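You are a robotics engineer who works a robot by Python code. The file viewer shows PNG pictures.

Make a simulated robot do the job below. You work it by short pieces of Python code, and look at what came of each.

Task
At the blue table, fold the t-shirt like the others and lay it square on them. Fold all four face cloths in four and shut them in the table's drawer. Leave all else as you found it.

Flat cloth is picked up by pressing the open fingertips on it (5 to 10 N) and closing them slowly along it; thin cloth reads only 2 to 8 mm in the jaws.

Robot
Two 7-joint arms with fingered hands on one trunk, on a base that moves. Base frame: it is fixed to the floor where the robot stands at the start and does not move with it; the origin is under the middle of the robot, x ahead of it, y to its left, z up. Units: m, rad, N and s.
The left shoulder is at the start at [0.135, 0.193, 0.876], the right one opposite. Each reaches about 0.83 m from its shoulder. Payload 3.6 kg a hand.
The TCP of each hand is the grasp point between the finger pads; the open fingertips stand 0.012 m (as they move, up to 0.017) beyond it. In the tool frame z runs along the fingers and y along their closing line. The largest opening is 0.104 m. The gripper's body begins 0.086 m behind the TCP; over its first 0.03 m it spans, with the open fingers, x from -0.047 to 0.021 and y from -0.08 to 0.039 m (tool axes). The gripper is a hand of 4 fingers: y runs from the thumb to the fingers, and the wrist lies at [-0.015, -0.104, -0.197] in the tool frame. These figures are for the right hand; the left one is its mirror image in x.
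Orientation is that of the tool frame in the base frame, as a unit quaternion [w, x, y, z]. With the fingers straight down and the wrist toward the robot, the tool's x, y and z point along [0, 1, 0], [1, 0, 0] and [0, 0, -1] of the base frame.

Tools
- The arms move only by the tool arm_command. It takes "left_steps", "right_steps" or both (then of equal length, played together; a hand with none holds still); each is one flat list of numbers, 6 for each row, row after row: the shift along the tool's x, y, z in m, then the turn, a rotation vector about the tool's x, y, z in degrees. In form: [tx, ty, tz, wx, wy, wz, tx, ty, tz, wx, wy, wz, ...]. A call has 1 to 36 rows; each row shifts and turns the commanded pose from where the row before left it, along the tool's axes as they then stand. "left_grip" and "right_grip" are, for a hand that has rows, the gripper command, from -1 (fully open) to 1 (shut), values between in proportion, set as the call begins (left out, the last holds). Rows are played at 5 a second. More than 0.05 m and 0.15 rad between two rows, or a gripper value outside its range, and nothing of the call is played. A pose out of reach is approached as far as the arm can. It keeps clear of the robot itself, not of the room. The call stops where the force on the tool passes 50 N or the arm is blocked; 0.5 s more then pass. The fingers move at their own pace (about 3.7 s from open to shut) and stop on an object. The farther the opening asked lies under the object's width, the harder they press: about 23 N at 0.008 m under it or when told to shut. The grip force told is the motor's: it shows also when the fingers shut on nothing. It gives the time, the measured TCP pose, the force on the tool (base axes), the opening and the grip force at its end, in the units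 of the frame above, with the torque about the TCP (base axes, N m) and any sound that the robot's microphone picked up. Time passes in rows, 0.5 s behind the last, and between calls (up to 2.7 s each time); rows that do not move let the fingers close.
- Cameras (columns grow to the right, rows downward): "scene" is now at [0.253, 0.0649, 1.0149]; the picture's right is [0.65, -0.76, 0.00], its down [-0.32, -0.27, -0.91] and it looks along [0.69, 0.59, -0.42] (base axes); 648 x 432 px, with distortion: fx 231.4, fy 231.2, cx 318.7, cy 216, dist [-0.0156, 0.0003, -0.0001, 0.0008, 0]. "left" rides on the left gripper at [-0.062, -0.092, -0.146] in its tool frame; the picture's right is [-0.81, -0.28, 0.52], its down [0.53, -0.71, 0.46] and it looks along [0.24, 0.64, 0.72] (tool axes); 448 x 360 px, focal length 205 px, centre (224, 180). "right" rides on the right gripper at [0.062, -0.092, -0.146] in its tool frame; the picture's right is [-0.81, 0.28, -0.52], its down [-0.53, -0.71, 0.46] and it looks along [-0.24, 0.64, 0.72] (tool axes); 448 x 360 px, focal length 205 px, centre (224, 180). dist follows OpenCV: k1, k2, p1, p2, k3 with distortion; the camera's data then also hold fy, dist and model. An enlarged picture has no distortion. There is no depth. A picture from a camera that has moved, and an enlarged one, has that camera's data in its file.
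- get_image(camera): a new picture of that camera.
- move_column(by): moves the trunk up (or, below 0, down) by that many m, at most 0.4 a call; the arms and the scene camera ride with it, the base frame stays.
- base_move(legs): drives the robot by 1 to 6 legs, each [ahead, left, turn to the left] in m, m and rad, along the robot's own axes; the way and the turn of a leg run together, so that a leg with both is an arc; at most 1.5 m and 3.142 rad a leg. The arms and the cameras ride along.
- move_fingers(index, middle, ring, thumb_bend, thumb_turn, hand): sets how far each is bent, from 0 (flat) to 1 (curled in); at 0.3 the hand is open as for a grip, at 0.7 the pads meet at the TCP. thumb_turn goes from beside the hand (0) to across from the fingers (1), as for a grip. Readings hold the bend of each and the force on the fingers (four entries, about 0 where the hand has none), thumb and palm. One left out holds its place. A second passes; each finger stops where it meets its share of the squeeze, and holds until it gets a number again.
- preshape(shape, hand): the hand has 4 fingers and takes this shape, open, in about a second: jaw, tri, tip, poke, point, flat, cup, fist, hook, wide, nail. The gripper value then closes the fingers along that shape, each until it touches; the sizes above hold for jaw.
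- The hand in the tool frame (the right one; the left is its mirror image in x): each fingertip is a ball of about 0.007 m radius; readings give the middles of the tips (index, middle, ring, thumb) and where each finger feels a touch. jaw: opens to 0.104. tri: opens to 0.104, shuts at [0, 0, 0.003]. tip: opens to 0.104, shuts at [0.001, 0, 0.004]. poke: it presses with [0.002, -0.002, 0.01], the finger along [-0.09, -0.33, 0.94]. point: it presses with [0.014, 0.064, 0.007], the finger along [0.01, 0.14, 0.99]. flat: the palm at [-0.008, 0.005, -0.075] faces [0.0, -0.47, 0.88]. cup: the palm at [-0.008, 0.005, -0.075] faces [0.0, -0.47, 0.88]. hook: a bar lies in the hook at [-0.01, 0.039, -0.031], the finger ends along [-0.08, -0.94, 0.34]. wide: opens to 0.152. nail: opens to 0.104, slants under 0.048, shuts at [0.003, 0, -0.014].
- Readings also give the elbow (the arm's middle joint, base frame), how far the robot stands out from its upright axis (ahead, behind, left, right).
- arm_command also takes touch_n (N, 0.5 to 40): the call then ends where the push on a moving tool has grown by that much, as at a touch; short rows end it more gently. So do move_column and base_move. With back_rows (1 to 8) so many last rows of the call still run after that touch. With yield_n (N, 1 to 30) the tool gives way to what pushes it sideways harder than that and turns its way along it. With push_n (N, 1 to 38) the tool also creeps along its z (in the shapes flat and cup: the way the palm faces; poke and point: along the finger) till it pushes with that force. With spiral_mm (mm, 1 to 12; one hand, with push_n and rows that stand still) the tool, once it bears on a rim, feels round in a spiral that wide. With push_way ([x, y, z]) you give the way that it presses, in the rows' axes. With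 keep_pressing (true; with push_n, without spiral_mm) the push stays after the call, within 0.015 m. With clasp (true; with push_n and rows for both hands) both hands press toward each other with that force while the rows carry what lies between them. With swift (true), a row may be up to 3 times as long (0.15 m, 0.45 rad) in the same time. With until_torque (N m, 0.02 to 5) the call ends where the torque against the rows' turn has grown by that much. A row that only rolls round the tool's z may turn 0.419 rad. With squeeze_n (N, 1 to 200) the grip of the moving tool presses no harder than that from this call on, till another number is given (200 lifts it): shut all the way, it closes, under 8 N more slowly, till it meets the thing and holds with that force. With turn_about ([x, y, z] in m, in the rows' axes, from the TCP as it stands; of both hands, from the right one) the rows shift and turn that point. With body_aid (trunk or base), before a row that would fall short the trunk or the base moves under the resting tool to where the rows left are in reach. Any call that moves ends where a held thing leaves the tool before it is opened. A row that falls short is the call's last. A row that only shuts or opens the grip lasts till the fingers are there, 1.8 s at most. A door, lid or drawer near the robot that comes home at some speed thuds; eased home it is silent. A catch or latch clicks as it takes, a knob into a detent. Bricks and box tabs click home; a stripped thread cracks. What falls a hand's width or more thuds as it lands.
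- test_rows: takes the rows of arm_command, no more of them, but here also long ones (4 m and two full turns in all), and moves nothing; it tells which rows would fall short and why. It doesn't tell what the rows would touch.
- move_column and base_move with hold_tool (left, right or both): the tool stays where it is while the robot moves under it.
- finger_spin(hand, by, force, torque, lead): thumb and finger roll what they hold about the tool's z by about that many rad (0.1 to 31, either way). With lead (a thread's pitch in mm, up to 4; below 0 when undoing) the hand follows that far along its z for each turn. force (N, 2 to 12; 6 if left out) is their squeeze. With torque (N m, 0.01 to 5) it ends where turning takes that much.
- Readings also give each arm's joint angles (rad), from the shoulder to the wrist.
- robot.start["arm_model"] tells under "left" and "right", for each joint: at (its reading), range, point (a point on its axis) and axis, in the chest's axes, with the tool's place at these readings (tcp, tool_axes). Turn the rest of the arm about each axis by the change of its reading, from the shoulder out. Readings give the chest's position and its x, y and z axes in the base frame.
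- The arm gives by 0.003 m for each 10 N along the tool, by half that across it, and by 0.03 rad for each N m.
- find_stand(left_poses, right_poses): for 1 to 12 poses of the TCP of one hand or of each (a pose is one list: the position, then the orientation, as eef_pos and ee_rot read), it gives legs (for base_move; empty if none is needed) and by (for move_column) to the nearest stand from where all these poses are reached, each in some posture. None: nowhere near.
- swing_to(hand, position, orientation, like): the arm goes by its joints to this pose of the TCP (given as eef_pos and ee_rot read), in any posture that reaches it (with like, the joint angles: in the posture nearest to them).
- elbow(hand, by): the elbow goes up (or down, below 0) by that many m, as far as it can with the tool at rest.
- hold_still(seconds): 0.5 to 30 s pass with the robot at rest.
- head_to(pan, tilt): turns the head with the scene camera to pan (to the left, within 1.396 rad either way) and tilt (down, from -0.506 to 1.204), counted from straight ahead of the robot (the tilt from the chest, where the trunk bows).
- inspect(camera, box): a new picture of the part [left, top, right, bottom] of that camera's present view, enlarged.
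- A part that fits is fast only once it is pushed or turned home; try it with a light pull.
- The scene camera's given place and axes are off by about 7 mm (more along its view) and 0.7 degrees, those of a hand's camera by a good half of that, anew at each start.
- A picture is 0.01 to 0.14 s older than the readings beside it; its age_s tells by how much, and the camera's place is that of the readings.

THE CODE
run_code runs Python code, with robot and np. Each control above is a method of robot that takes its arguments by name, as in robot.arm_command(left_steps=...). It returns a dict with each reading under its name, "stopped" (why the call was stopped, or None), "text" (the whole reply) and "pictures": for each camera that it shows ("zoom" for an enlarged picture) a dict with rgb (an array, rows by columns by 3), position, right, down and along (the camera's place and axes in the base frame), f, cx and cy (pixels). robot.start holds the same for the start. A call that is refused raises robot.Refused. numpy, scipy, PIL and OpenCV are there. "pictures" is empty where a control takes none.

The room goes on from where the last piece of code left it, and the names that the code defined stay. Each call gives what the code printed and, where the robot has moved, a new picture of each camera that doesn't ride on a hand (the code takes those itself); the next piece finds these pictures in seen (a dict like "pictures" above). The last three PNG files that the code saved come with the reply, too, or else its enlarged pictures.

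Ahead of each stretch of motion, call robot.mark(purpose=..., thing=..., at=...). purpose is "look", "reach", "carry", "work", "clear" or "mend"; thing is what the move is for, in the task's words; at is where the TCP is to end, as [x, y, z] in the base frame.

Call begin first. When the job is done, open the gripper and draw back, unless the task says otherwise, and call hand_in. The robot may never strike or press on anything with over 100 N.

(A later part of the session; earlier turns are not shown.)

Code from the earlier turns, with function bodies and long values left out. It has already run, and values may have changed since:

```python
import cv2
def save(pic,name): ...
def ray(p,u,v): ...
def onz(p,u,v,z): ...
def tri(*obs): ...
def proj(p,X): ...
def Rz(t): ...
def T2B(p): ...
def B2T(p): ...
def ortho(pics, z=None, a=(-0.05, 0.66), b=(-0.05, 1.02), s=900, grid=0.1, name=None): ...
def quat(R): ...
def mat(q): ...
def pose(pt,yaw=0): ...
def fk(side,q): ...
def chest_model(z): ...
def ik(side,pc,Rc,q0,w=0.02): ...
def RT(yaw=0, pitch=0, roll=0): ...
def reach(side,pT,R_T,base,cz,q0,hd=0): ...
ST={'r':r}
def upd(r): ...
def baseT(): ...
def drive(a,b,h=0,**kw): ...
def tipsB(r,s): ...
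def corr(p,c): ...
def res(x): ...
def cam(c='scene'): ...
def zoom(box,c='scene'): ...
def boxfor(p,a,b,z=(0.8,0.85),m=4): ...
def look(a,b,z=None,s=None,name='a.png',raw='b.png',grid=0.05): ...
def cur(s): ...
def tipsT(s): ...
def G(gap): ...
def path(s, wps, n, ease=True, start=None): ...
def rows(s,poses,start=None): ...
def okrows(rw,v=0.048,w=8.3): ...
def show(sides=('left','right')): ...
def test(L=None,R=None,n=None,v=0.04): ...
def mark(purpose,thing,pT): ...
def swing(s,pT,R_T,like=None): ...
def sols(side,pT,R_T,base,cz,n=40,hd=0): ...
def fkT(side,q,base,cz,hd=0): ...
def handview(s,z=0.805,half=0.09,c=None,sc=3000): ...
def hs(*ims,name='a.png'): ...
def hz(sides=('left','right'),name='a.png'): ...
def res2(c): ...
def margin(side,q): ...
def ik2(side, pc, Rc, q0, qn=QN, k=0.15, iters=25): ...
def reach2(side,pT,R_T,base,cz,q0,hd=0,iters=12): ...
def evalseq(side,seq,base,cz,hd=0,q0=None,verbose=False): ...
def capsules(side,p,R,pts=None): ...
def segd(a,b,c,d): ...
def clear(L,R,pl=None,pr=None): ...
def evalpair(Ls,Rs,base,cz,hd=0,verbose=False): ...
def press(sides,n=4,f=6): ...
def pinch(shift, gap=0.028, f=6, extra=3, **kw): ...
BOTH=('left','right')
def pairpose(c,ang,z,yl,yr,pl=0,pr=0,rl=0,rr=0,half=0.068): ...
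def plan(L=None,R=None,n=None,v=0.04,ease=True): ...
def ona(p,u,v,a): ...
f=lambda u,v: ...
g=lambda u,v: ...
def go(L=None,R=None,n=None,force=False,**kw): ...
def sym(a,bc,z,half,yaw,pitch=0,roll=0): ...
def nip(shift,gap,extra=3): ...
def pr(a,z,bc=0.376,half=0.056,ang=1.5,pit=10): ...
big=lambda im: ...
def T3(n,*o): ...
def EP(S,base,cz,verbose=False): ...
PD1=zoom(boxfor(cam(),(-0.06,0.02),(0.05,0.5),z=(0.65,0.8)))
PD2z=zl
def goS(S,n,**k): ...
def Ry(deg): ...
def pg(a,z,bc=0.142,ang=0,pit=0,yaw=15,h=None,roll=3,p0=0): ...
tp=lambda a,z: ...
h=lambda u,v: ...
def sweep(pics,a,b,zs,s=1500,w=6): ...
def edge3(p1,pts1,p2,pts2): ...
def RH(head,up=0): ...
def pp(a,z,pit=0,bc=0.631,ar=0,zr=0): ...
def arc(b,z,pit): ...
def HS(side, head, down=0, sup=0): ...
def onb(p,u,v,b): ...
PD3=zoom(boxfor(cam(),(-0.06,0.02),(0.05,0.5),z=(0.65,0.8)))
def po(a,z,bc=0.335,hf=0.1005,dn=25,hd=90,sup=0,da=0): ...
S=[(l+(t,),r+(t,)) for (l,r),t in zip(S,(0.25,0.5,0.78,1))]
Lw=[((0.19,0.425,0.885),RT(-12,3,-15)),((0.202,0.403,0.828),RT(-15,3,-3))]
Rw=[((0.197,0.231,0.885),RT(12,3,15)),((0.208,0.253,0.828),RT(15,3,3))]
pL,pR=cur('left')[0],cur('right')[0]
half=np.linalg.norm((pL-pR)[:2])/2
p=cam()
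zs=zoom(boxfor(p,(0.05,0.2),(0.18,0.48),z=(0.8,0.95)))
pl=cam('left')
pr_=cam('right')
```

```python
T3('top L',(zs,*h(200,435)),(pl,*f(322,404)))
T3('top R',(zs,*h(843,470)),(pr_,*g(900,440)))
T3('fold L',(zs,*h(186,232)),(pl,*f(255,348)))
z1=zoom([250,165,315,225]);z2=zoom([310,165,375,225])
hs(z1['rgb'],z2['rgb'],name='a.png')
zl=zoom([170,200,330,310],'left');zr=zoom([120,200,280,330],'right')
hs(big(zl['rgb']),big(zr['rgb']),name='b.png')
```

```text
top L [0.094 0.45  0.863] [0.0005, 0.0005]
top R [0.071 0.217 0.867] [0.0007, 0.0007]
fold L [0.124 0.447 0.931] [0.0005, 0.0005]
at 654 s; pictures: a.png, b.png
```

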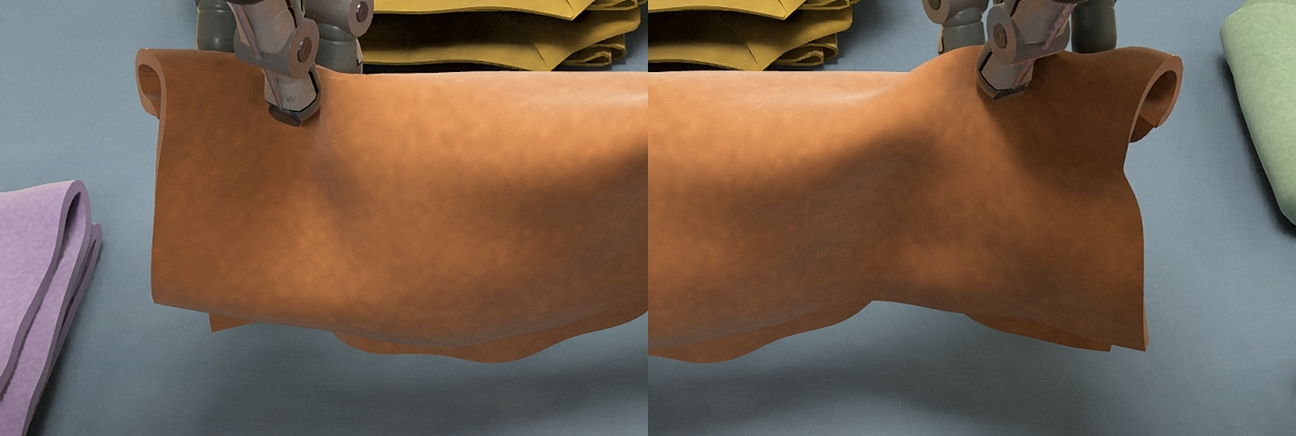

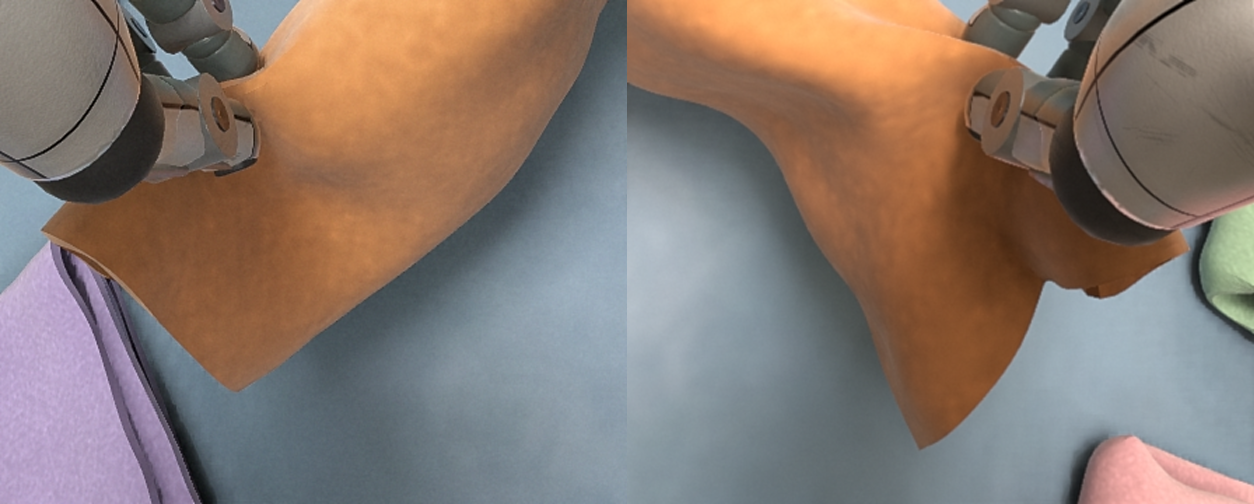

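```python
S=[pg(0.15,0.96,bc=0.328,pit=22,h=0.072),pg(0.19,0.975,bc=0.328,pit=52,h=0.072)]
print(EP(S,tuple(baseT()[:2]),1.116))
t=robot.test_rows(**plan([s[0] for s in S],[s[1] for s in S],10,0.04))['text'];print(t[:300])
if t.startswith('every'):
    goS(S,n=10)
    p=cam();zs=zoom(boxfor(p,(0.1,0.24),(0.18,0.48),z=(0.82,1.0)));save({'rgb':cv2.resize(zs['rgb'],None,fx=1.6,fy=1.6,interpolation=cv2.INTER_CUBIC)},'b.png')
    pl=cam('left');pr_=cam('right');hs(big(pl['rgb']),big(pr_['rgb']),name='c.png')
```

```text
(0.56, 0.56, [0.031, 0.031])
every row is in reach
left fingertips at the last pose, as now bent (base frame): [[0.78, 0.63, 0.972], [0.775, 0.649, 0.975], [0.768, 0.663, 0.979], [0.768, 0.637, 0.962]]
right fingertips at the last pose, as now bent (base frame): [[0.833, 0.521, 0.977], [0.843, 0.501, 0.979], [0.848, 0.486, 0.98
left p [0.1898 0.3992 0.9749] z [ 0.78 -0.05 -0.63] y [ 0.6  -0.26  0.76] F [ 0.  -0.2  0.1] gap 0.0 gf 22.6 ff [0.1, 0.0, 0.0, 0.0, 0.0, 0.0] q [ 1.94  0.73 -1.59  1.95 -0.19 -1.03  1.47]
right p [0.1908 0.2568 0.9739] z [ 0.78  0.05 -0.63] y [0.6  0.27 0.76] F [ 0.2  0.4 -1. ] gap 0.0027 gf 23.5 ff [0.0, 0.0, 0.0, 0.0, 0.1, 0.0] q [ 2.09  0.74 -1.78  1.95 -0.2  -1.02  1.61]
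['t: 656.7', "left joints allow a turn about the tool's z of: [5.76, -2.618]", "right joints allow a turn about the tool's z of: [2.094, -5.585]"]
at 657 s; pictures: scene, b.png, c.png
```

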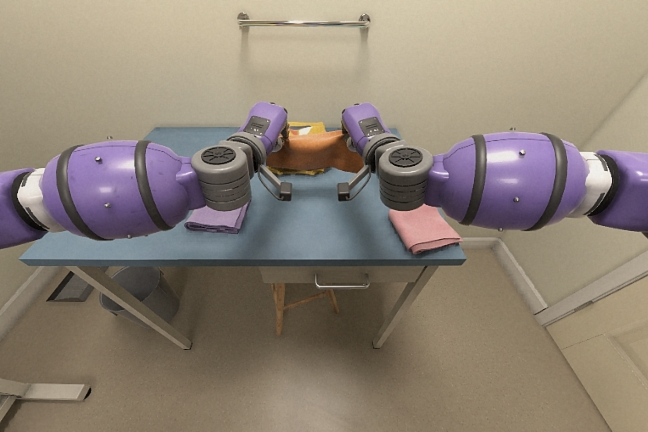

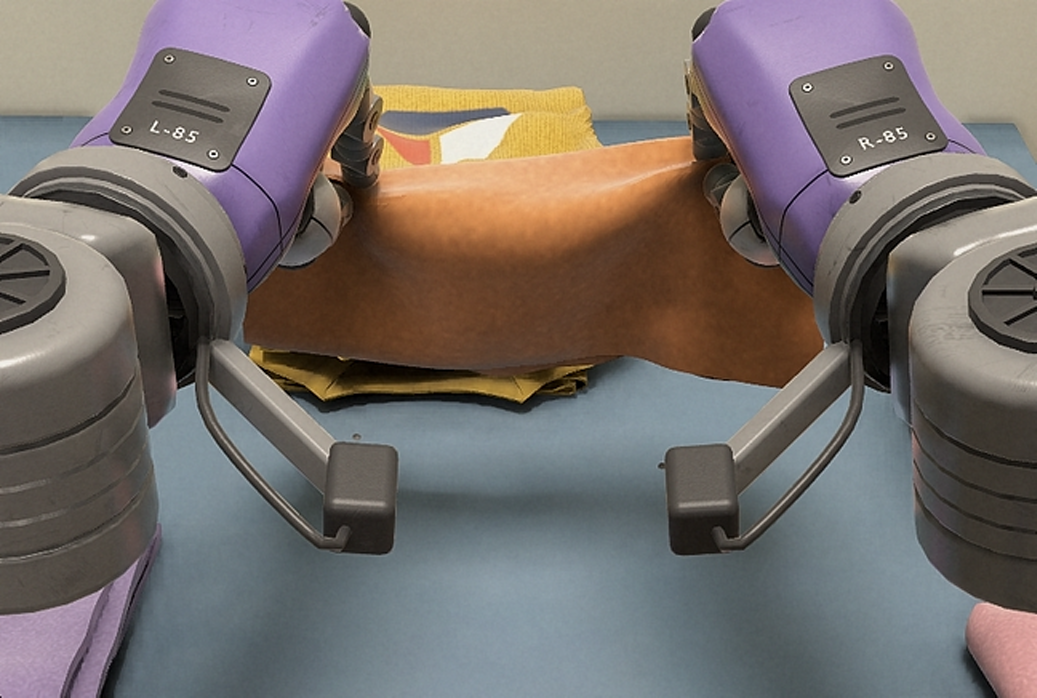

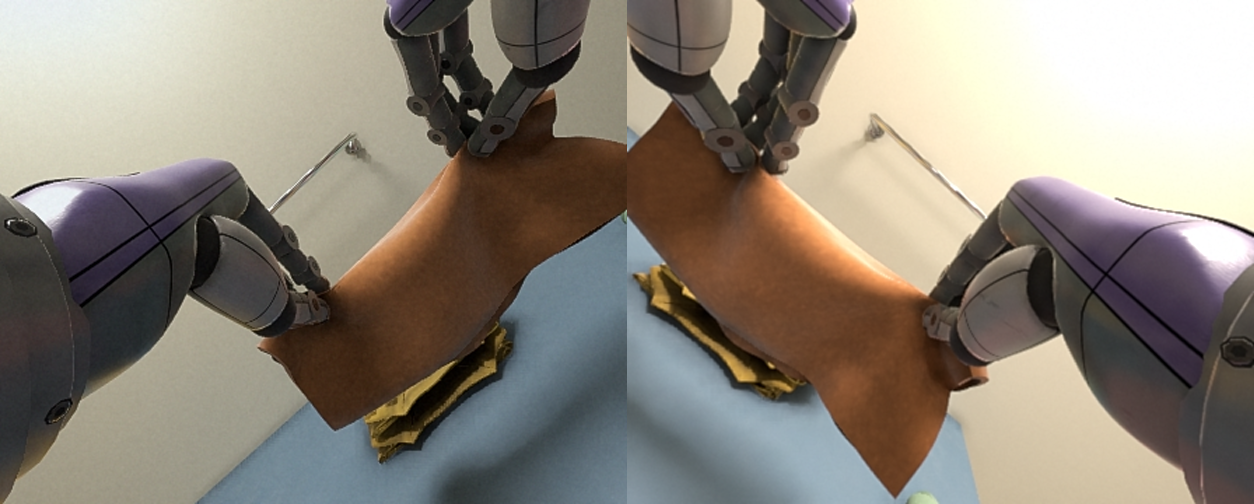

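```python
zl=zoom([190,150,420,330],'left');zr=zoom([20,170,260,360],'right')
br=lambda im:np.clip((im/255.)**0.6*255,0,255).astype(np.uint8)
hs(br(big(zl['rgb'])),br(big(zr['rgb'])),name='a.png')
T3('top L',(zs,*h(246,343)),(pl,*f(333,430)))
T3('top R',(pr_,*g(896,497)),(pl,*f(640,165)))
```

```text
top L [0.177 0.439 0.914] [0.0003, 0.0003]
top R [0.159 0.223 0.91 ] [0.009, 0.009]
at 657 s; pictures: a.png
```

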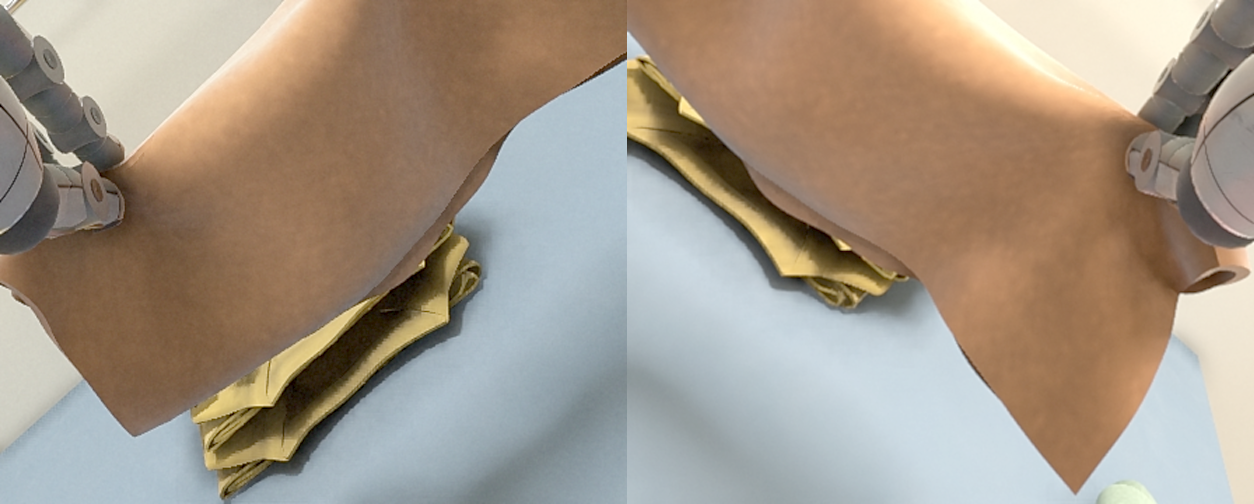

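```python
k={}
seqd=[(-0.06,0,0),(0.07,0,0),(-0.07,0,0),(0.07,0,0),(-0.07,0,0),(0.04,0,0),(0,0,0),(0,0,0)]
for s in BOTH:
    R=cur(s)[1];k[s+'_steps']=[float(v) for d in seqd for v in list(R.T@np.array(d,float))+[0,0,0]]
r=upd(robot.arm_command(**k,swift=True));show();print(r['stopped'])
p=cam();zs=zoom(boxfor(p,(0.1,0.24),(0.18,0.48),z=(0.82,1.0)));save({'rgb':cv2.resize(zs['rgb'],None,fx=1.6,fy=1.6,interpolation=cv2.INTER_CUBIC)},'b.png')
pl=cam('left');pr_=cam('right');hs(br(big(pl['rgb'])),br(big(pr_['rgb'])),name='c.png')
```

```text
left p [0.1704 0.3994 0.9746] z [ 0.77 -0.06 -0.63] y [ 0.6  -0.26  0.76] F [-0.  -0.1  0.1] gap 0.0 gf 22.8 ff [0.0, 0.0, 0.0, 0.0, 0.0, 0.1] q [ 1.94  0.76 -1.61  2.03 -0.2  -1.08  1.48]
right p [0.1705 0.2567 0.9749] z [ 0.78  0.05 -0.63] y [0.6  0.26 0.76] F [ 0.4  0.5 -0.7] gap 0.0027 gf 22.5 ff [0.0, 0.0, 0.0, 0.0, 0.1, 0.1] q [ 2.1   0.77 -1.8   2.03 -0.2  -1.08  1.61]
['t: 659.5', "left joints allow a turn about the tool's z of: [5.76, -2.443]", "right joints allow a turn about the tool's z of: [2.443, -5.76]"]
None
at 660 s; pictures: scene, b.png, c.png
```

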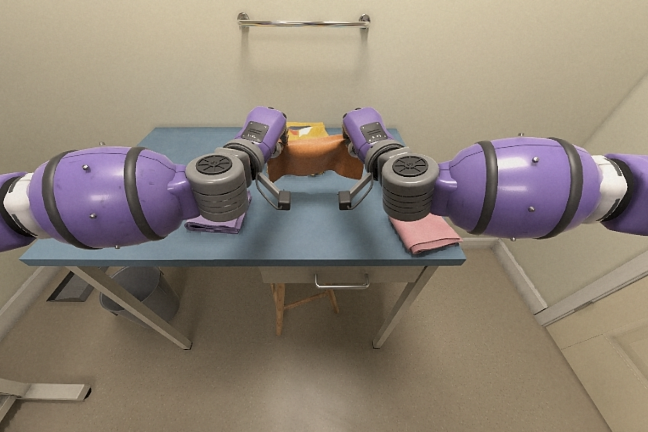

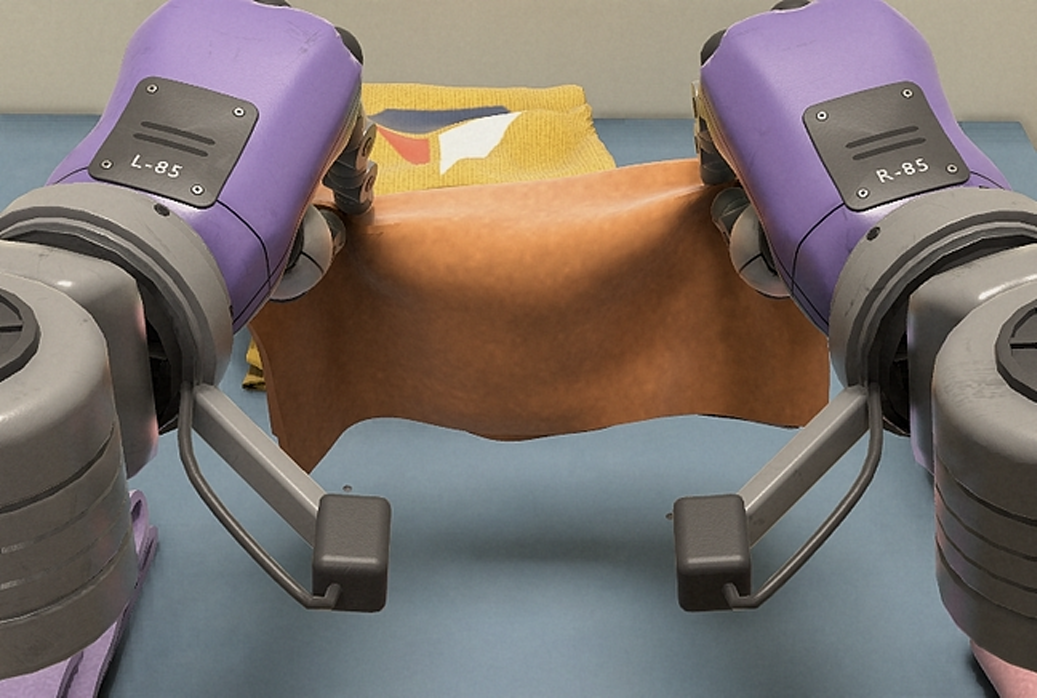

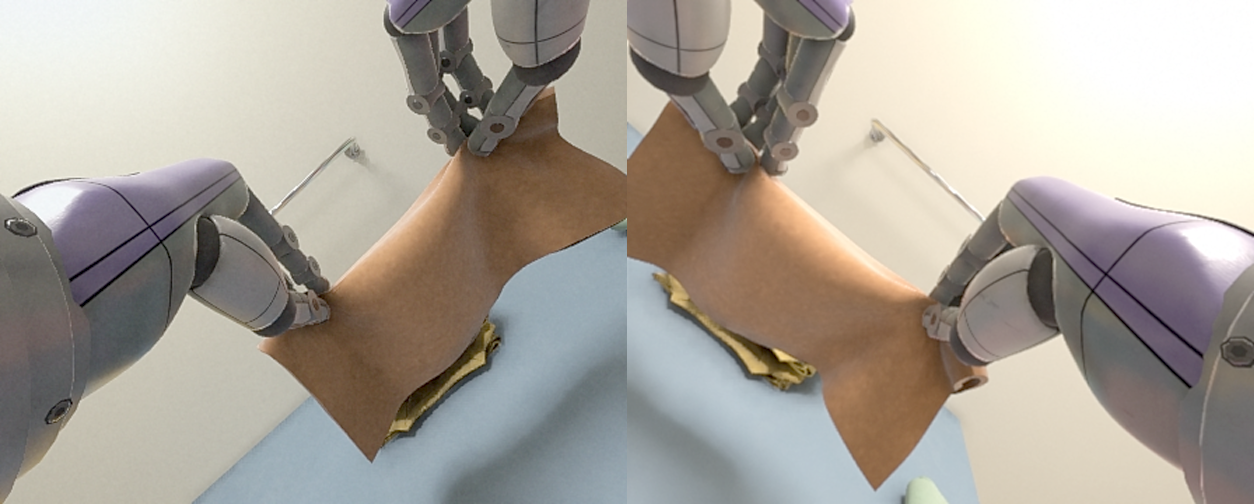

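```python
mark('carry','orange face cloth',(0.198,0.328,0.826))
S=[pg(0.12,0.948,bc=0.328,pit=24,h=0.072),pg(0.098,0.917,bc=0.328,pit=0,h=0.072),pg(0.14,0.876,bc=0.328,pit=-3,h=0.072),pg(0.183,0.838,bc=0.328,pit=0,h=0.072),pg(0.2,0.826,bc=0.328,pit=0,h=0.072)]
t=robot.test_rows(**plan([s[0] for s in S],[s[1] for s in S],18,0.04))['text'];print(t[:200])
goS(S,n=18)
zz=look((0.0,0.32),(0.15,0.52),0.81,name='a.png',raw='b.png');hz(name='c.png')
```

```text
every row is in reach
left fingertips at the last pose, as now bent (base frame): [[0.788, 0.633, 0.821], [0.783, 0.653, 0.821], [0.779, 0.667, 0.824], [0.772, 0.638, 0.823]]
right fingertips at the l
left p [0.2008 0.3996 0.8263] z [-0.01 -0.05 -1.  ] y [ 0.97 -0.26  0.  ] F [ 0.2 -0.3  0.4] gap 0.0 gf 23.2 ff [0.1, 0.0, 0.0, 0.1, 0.0, 0.1] q [ 1.99  0.49 -1.6   1.32  1.08 -0.89  0.77]
right p [0.2009 0.2569 0.8254] z [-0.01  0.06 -1.  ] y [0.96 0.26 0.  ] F [-0.5  0.4  0.3] gap 0.0022 gf 23.0 ff [0.1, 0.0, 0.0, 0.1, 0.0, 0.0] q [ 2.13  0.48 -1.84  1.32  1.22 -0.76  0.8 ]
['t: 664.4', "left joints allow a turn about the tool's z of: [1.047, -1.571]", "right joints allow a turn about the tool's z of: [1.571, -1.047]"]
at 664 s; pictures: scene, a.png, b.png, c.png
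```

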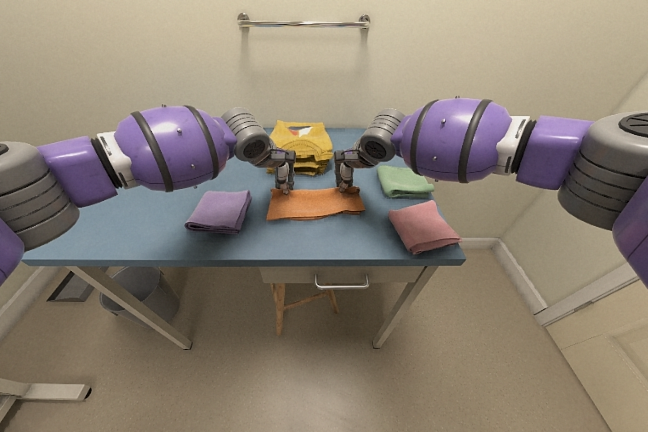

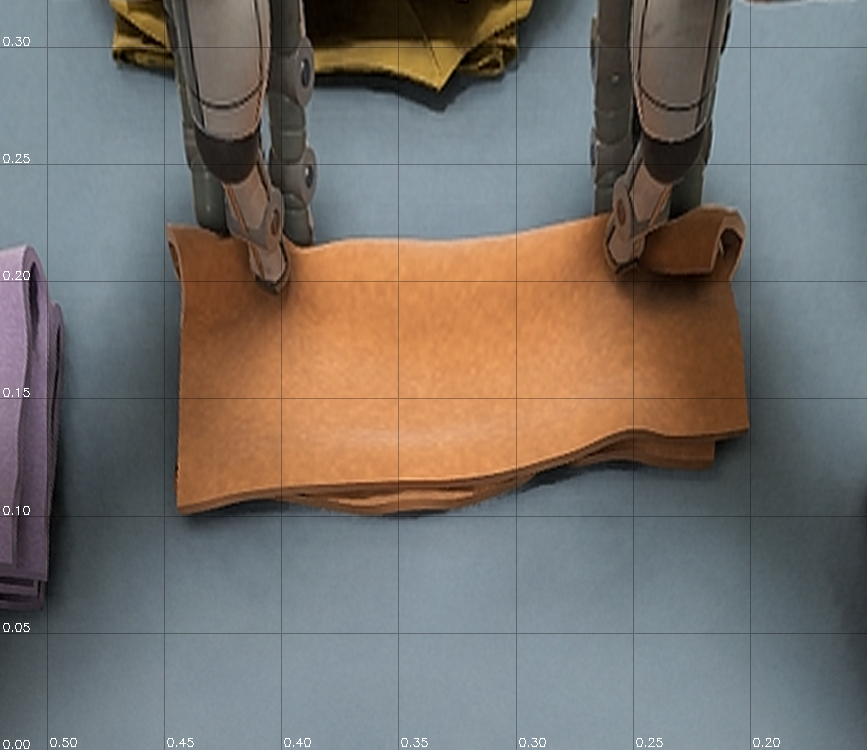

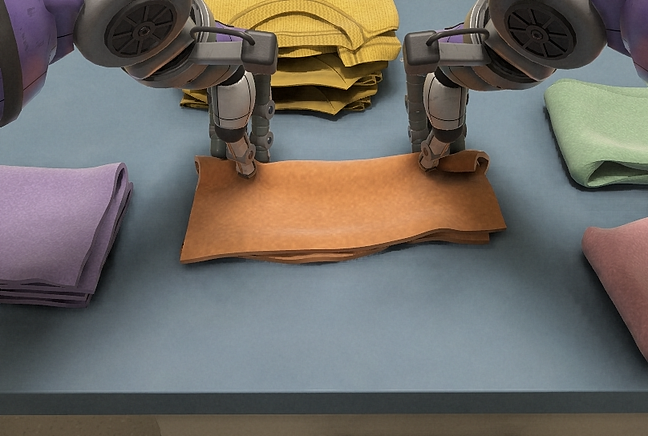

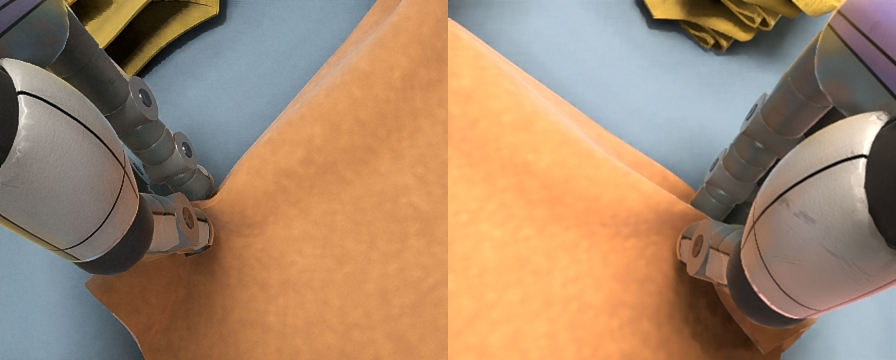

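```python
mark('clear','orange face cloth',(0.235,0.328,0.88))
S=[pg(0.212,0.828,bc=0.328,h=0.073),pg(0.232,0.833,bc=0.328,h=0.075,pit=3),pg(0.238,0.85,bc=0.328,h=0.077,pit=5),pg(0.225,0.89,bc=0.328,h=0.085,pit=5)]
S=[(l+(t,),r+(t,)) for (l,r),t in zip(S,(0.25,0.6,0.8,1))]
goS(S,n=10,lg=G(0.03),rg=G(0.03),ease=False)
zz=look((0.0,0.32),(0.15,0.52),0.81,name='a.png',raw='b.png')
pl=cam('left');pr_=cam('right');hs(big(pl['rgb']),big(pr_['rgb']),name='c.png')
```

```text
left p [0.2241 0.4124 0.8894] z [ 0.07 -0.05 -1.  ] y [ 0.96 -0.26  0.09] F [ 0.3 -0.1  0.2] gap 0.0308 gf 0.1 ff [0.0, 0.1, 0.0, 0.0, 0.1, 0.0] q [ 2.08  0.51 -1.57  1.32  1.11 -0.91  0.71]
right p [0.2248 0.2428 0.8895] z [ 0.08  0.05 -1.  ] y [0.96 0.25 0.09] F [0.  0.3 0.2] gap 0.0317 gf 0.0 ff [0.1, 0.1, 0.0, 0.0, 0.1, 0.0] q [ 2.22  0.51 -1.81  1.32  1.23 -0.79  0.77]
['t: 667.5', "left joints allow a turn about the tool's z of: [1.047, -1.571]", "right joints allow a turn about the tool's z of: [1.571, -1.047]"]
at 668 s; pictures: scene, a.png, b.png, c.png
```

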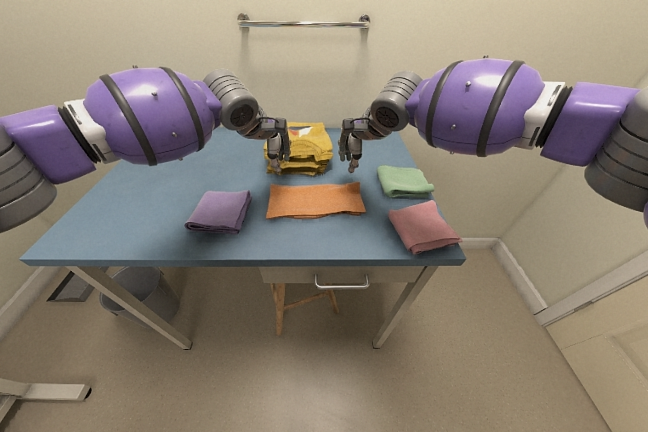

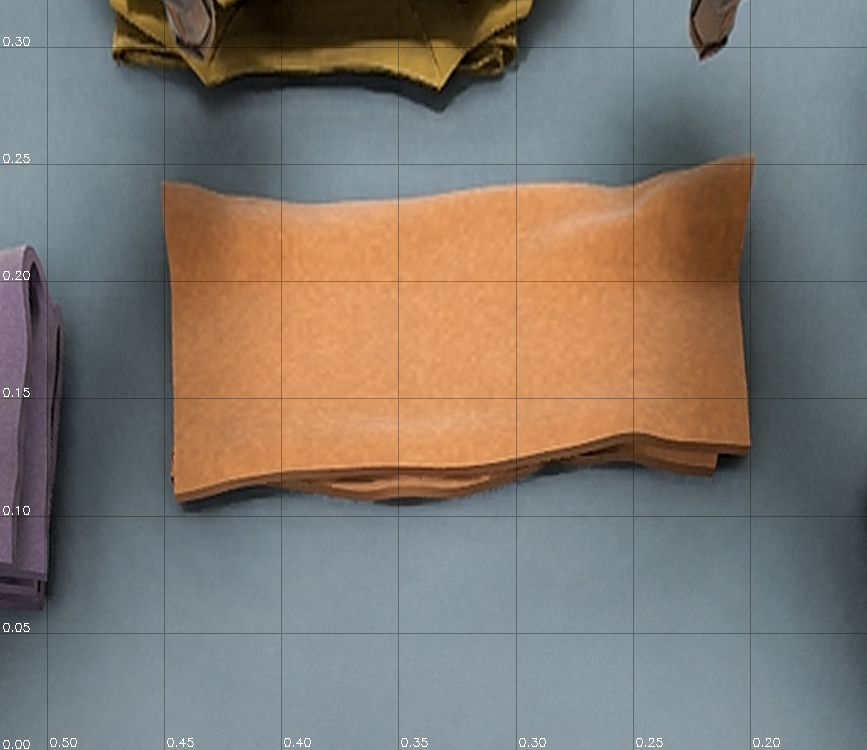

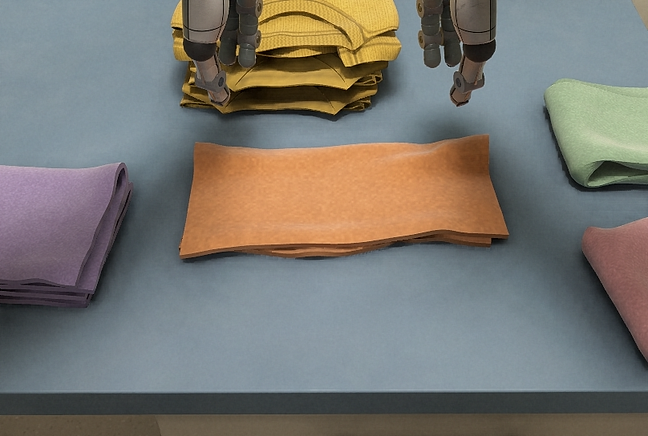

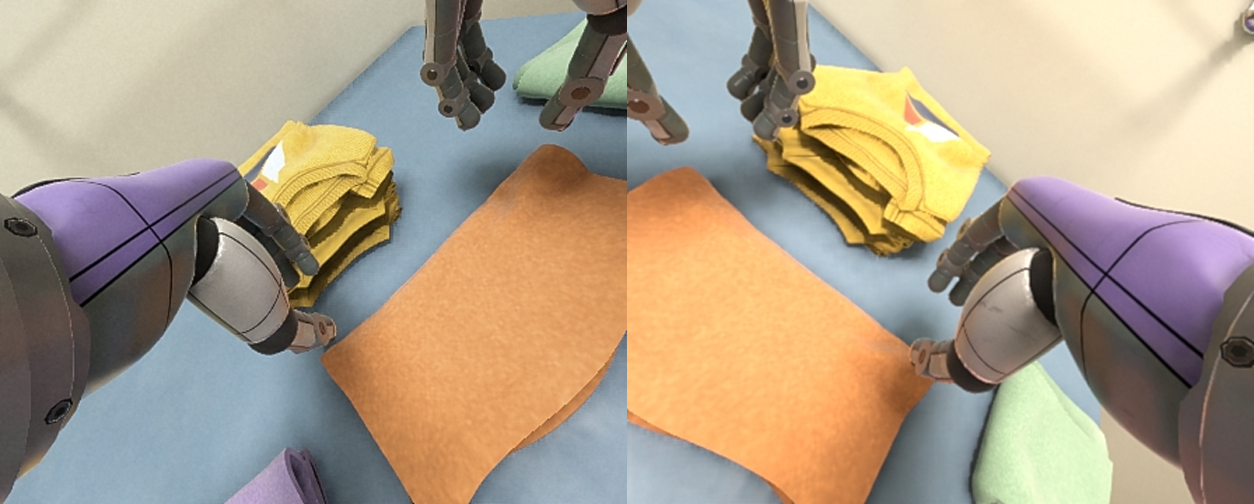

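```python
mark('reach','orange face cloth',(0.167,0.418,0.82))
drive(-0.365,0.33,hold_tool='both')
R0=RT(-87,6,-3)
Lw=[((0.19,0.42,0.885),RT(-55,6,-3)),((0.168,0.419,0.855),RT(-84,6,-3)),((0.166,0.418,0.827),R0)]
Rw=[((0.215,0.15,0.94),RT(15,5,3)),((0.21,0.05,0.98),RT(15,5,3))]
test(Lw,Rw,n=14)
go(Lw,Rw,n=14)
o=handview('left',0.81,0.07,sc=4000);save({'rgb':o},'a.png')
```

```text
base [-0.3636  0.3284  0.0014]
every row is in reach
left fingertips at the last pose, as now bent (base frame): [[0.749, 0.621, 0.826], [0.765, 0.627, 0.825], [0.778, 0.636, 0.828], [0.734, 0.664, 0.822]]
right fingertips at the last pose, as now bent (base frame): [[0.944, 0.342, 0.978], [0.955, 0.328, 0.978], [0.965, 0.315, 0.98], [0.913, 0.309, 0.974]]
left p [0.1662 0.4183 0.8271] z [-0.04 -0.11 -0.99] y [ 0.05 -0.99  0.11] F [ 0.3 -0.3  0.1] gap 0.0308 gf 0.0 ff [0.0, 0.0, 0.0, 0.0, 0.1, 0.1] q [ 1.87  0.76 -1.48  1.51  2.02 -1.01 -0.97]
right p [0.2096 0.0494 0.9792] z [ 0.07  0.08 -0.99] y [0.96 0.26 0.09] F [-0.1  0.5 -0.5] gap 0.0317 gf 0.1 ff [0.1, 0.0, 0.0, 0.0, 0.0, 0.1] q [ 2.47  1.22 -1.79  1.82  1.48 -0.92  0.42]
['t: 674.5', "left joints allow a turn about the tool's z of: [2.269, -3.491]", "right joints allow a turn about the tool's z of: [3.142, -2.094]"]
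at 675 s; pictures: scene, a.png
```

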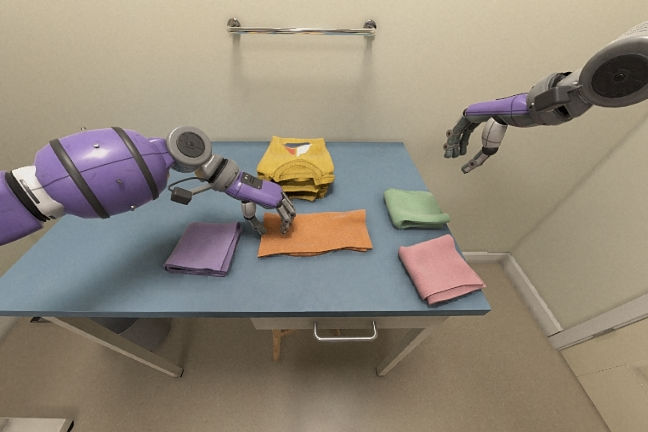

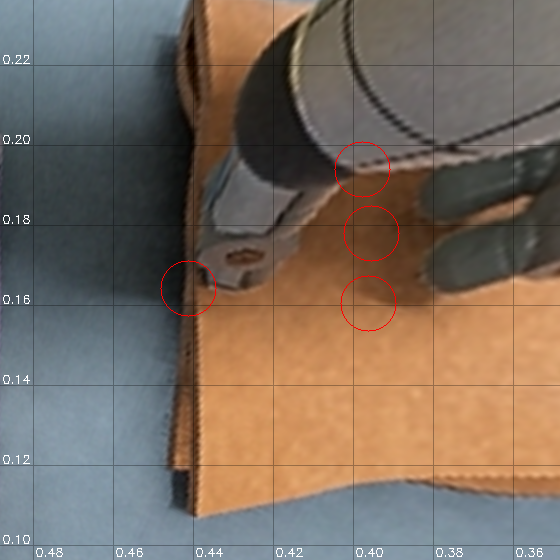

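```python
go([((0.167,0.414,0.822),R0)],None,n=1,quiet=True)
press(['left'],5,8)
pinch({'left':1},gap=0.03,f=8)
mark('work','orange face cloth',(0.176,0.264,0.856))
def arc(b,z,pit): return ((0.167+(0.414-b)*0.05,b,z),RT(-87,pit,-3))
Wl=[arc(0.392,0.85,2),arc(0.365,0.880,-5),arc(0.327,0.892,-17),arc(0.292,0.884,-33),arc(0.264,0.859,-52)]
t=robot.test_rows(**plan(Wl,None,15,0.04))['text'];print(t[:100])
go(Wl,None,n=15)
zz=look((0.0,0.32),(0.15,0.52),0.81,name='a.png',raw='b.png');hz(name='c.png')
```

```text
left p [0.1671 0.4133 0.8177] z [-0.05 -0.1  -0.99] y [ 0.06 -0.99  0.1 ] F [-0.2  0.5  7.2] gap 0.0314 gf 0.0 ff [0.0, 0.0, 0.0, 0.0, 0.0, 0.0] q [ 1.85  0.74 -1.48  1.49  2.01 -1.   -0.97]
['t: 676.6', "left joints allow a turn about the tool's z of: [2.094, -3.491]"]
left p [0.1683 0.3974 0.8175] z [-0.05 -0.11 -0.99] y [ 0.06 -0.99  0.1 ] F [0.7 0.3 6. ] gap 0.0 gf 22.6 ff [0.0, 0.1, 0.0, 0.0, 0.0, 0.0] q [ 1.85  0.71 -1.48  1.48  1.99 -0.98 -0.94]
['t: 678.9', "left joints allow a turn about the tool's z of: [2.094, -3.491]"]
every row is in reach
left fingertips at the last pose, as now bent (base frame): [[0.803, 0.5, 0.85
left p [0.1719 0.2648 0.8554] z [-0.09  0.78 -0.61] y [ 0.03 -0.61 -0.79] F [ 0.5 -0.2  0.1] gap 0.0 gf 22.9 ff [0.1, 0.0, 0.0, 0.0, 0.0, 0.0] q [ 2.03 -0.41 -1.56  0.42  1.35 -1.74 -0.65]
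['t: 682.8', "left joints allow a turn about the tool's z of: [0.0, -1.571]"]
at 683 s; pictures: scene, a.png, b.png, c.png
```

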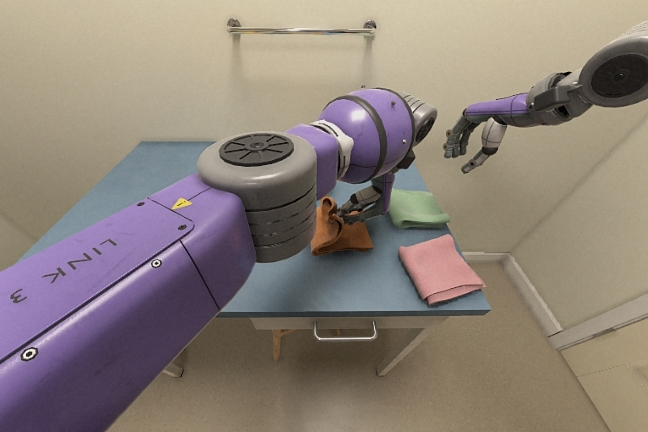

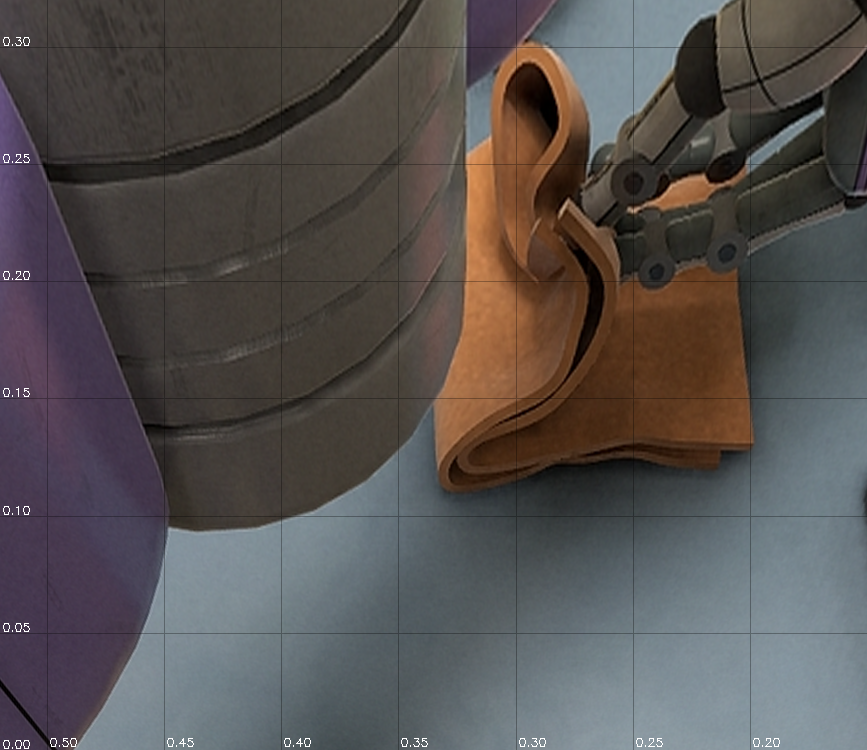

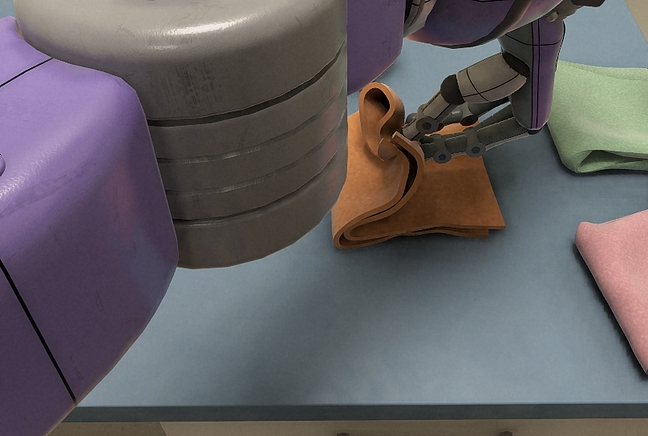

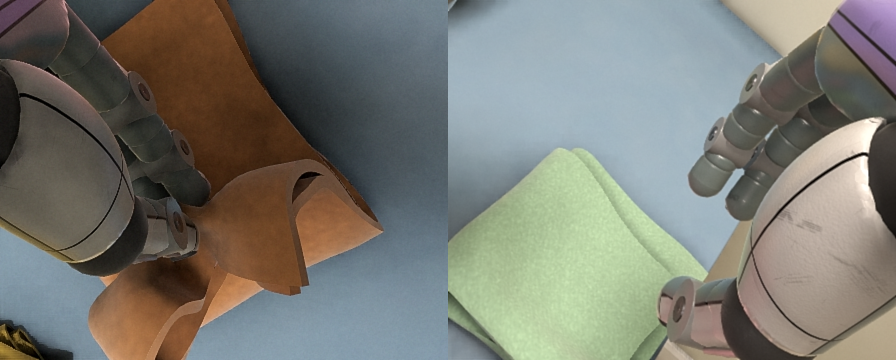

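```python
mark('clear','orange face cloth',(0.17,0.2,0.9))
Wl=[arc(0.258,0.858,-48),arc(0.242,0.859,-40),arc(0.212,0.859,-27),arc(0.192,0.865,-17),((0.165,0.2,0.905),RT(-80,-6,-3))]
t=robot.test_rows(**plan(Wl,None,11,0.04))['text'];print(t[:100])
go(Wl,None,n=11,lg=G(0.035),ease=False)
zz=look((0.0,0.32),(0.1,0.47),0.82,name='a.png',raw='b.png')
pl=cam('left');pr_=cam('right');hs(big(pl['rgb']),big(pr_['rgb']),name='c.png')
```

```text
every row is in reach
left fingertips at the last pose, as now bent (base frame): [[0.827, 0.438, 0.
left p [0.1653 0.1994 0.9055] z [-0.07  0.09 -0.99] y [ 0.17 -0.98 -0.11] F [ 0.4 -0.3  0.2] gap 0.0348 gf 0.0 ff [0.0, 0.0, 0.1, 0.0, 0.1, 0.1] q [ 2.06  0.13 -1.44  1.28  1.65 -1.16 -0.27]
['t: 685.4', "left joints allow a turn about the tool's z of: [0.698, -2.094]"]
at 685 s; pictures: scene, a.png, b.png, c.png
```

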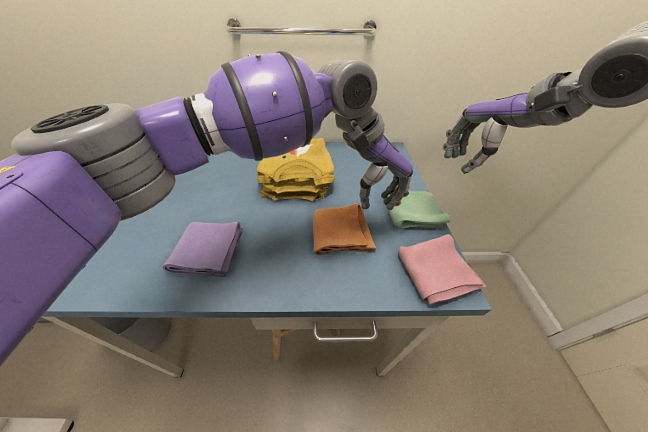

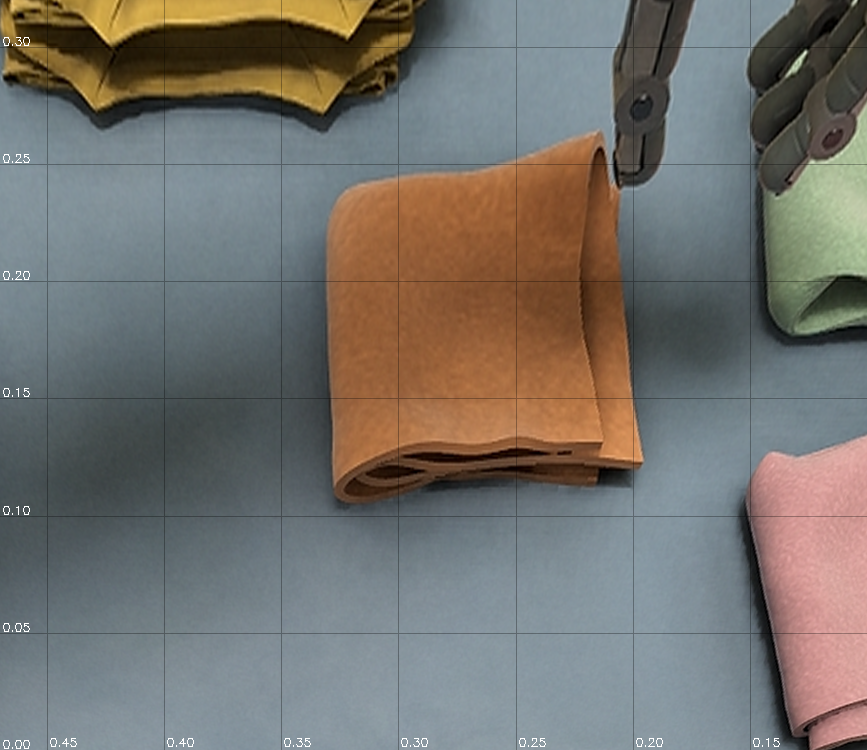

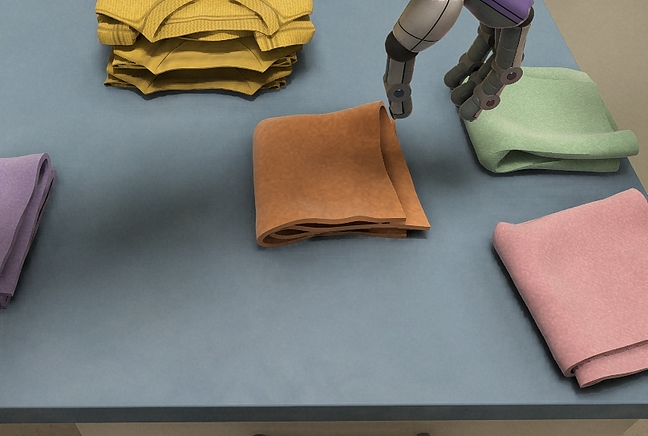

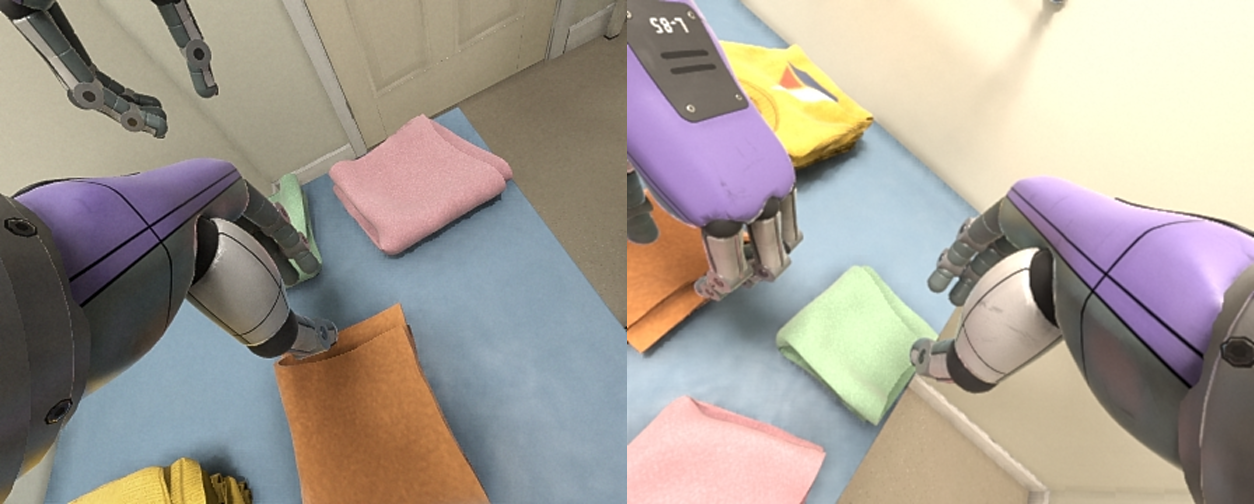

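```python
T3('foot L',(PD3,*h(414,318)),(PD1,*h(493,317)),(PD2z,*f(200,412)))
T3('foot R',(PD3,*h(631,317)),(PD1,*h(711,316)),(PD2z,*f(389,247)))
T3('bend L',(PD3,*h(419,368)),(PD1,*h(489,366)),(PD2z,*f(232,464)))
T3('bend R',(PD3,*h(634,368)),(PD1,*h(704,366)),(PD2z,*f(421,299)))
T3('bar mid',(PD3,*h(526,373)),(PD1,*h(596,371)),(PD2z,*f(332,389)))
T3('front BL',(PD3,*h(188,354)),(PD1,*h(288,353)))
T3('front BR',(PD3,*h(842,351)),(PD1,*h(942,349)),(PD2z,*f(594,103)))
p=cam();zd=zoom(boxfor(p,(-0.06,0.02),(0.05,0.5),z=(0.65,0.8)));save({'rgb':cv2.resize(zd['rgb'],None,fx=1.6,fy=1.6,interpolation=cv2.INTER_CUBIC)},'a.png')
print(ona(PD3,*h(500,252),-0.003),)
```

```text
foot L [0.005 0.325 0.724] [0.0007, 0.0009, 0.0011]
foot R [0.004 0.205 0.724] [0.0003, 0.0009, 0.0011]
bend L [-0.022  0.323  0.72 ] [0.0011, 0.0006, 0.0017]
bend R [-0.022  0.208  0.718] [0.0013, 0.0005, 0.0017]
bar mid [-0.025  0.265  0.718] [0.0006, 0.0002, 0.0008]
front BL [0.006 0.455 0.682] [0.0, 0.0]
front BR [0.006 0.074 0.681] [0.0006, 0.0003, 0.0007]
[-0.003   0.2829  0.7991]
at 685 s; pictures: a.png
```

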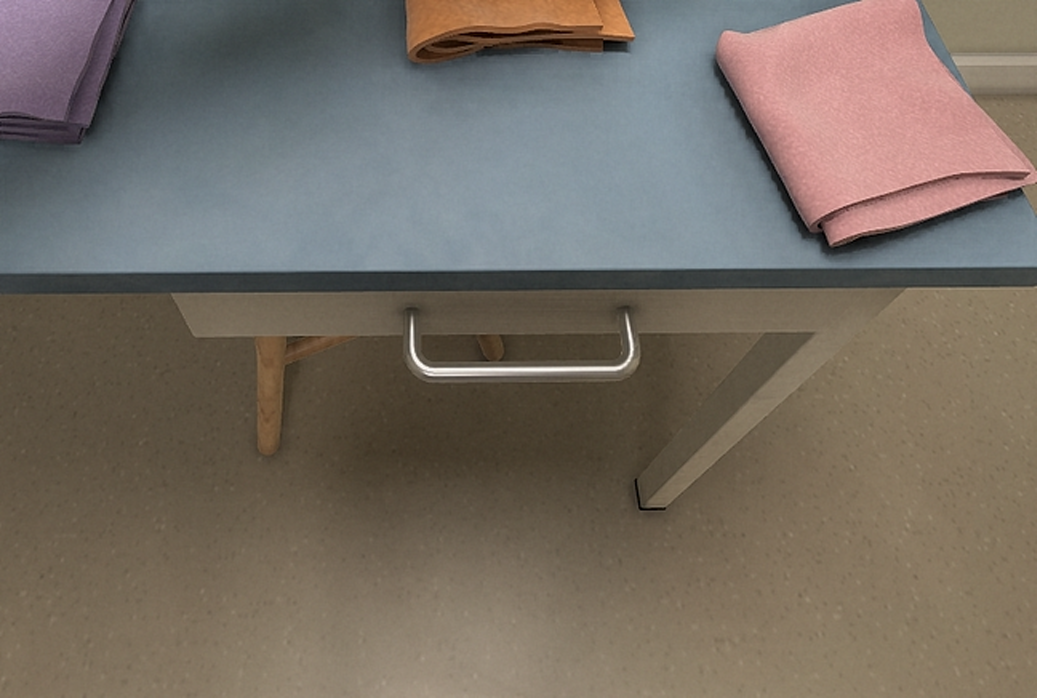

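```python
T3('foot L',(PD3,*h(414,318)),(PD1,*h(493,317)),(PD2z,*f(200,412)),(zd,*h(411,312)))
T3('foot R',(PD3,*h(631,317)),(PD1,*h(711,316)),(PD2z,*f(389,247)),(zd,*h(625,310)))
T3('bar mid',(PD3,*h(526,373)),(PD1,*h(596,371)),(PD2z,*f(332,389)),(zd,*h(522,373)))
T3('front BL',(PD3,*h(188,354)),(PD1,*h(288,353)),(zd,*h(194,337)))
print(ona(PD3,*h(500,281),-0.003),ona(zd,*h(500,270),-0.003),ona(zd,*h(500,290),-0.003))
print(ona(zd,*h(522,364),-0.026),ona(zd,*h(522,382),-0.026), onz(zd,*h(522,373),0.721), B2T(onz(zd,*h(522,373),0.721)))
print(ST['r']['stands out'],ST['r']['chest position'],ST['r']['trunk travel left (down, up)'])
```

```text
foot L [0.005 0.325 0.724] [0.0006, 0.0006, 0.0014, 0.001]
foot R [0.003 0.205 0.725] [0.0003, 0.0008, 0.0012, 0.0003]
bar mid [-0.026  0.265  0.719] [0.0002, 0.0004, 0.0012, 0.0012]
front BL [0.005 0.455 0.683] [0.0002, 0.0003, 0.0004]
[-0.003   0.2811  0.7727] [-0.003   0.2818  0.7989] [-0.003   0.2798  0.7728]
[-0.026   0.2666  0.7305] [-0.026   0.2635  0.6986] [0.6271 0.4271 0.721 ] [-0.0277  0.2658  0.721 ]
[0.64, 0.28, 0.27, 0.54] [0.3507, 0.3792, 1.1176] [-0.339, 0.198]
at 685 s; pictures: none, as the robot has not moved
```

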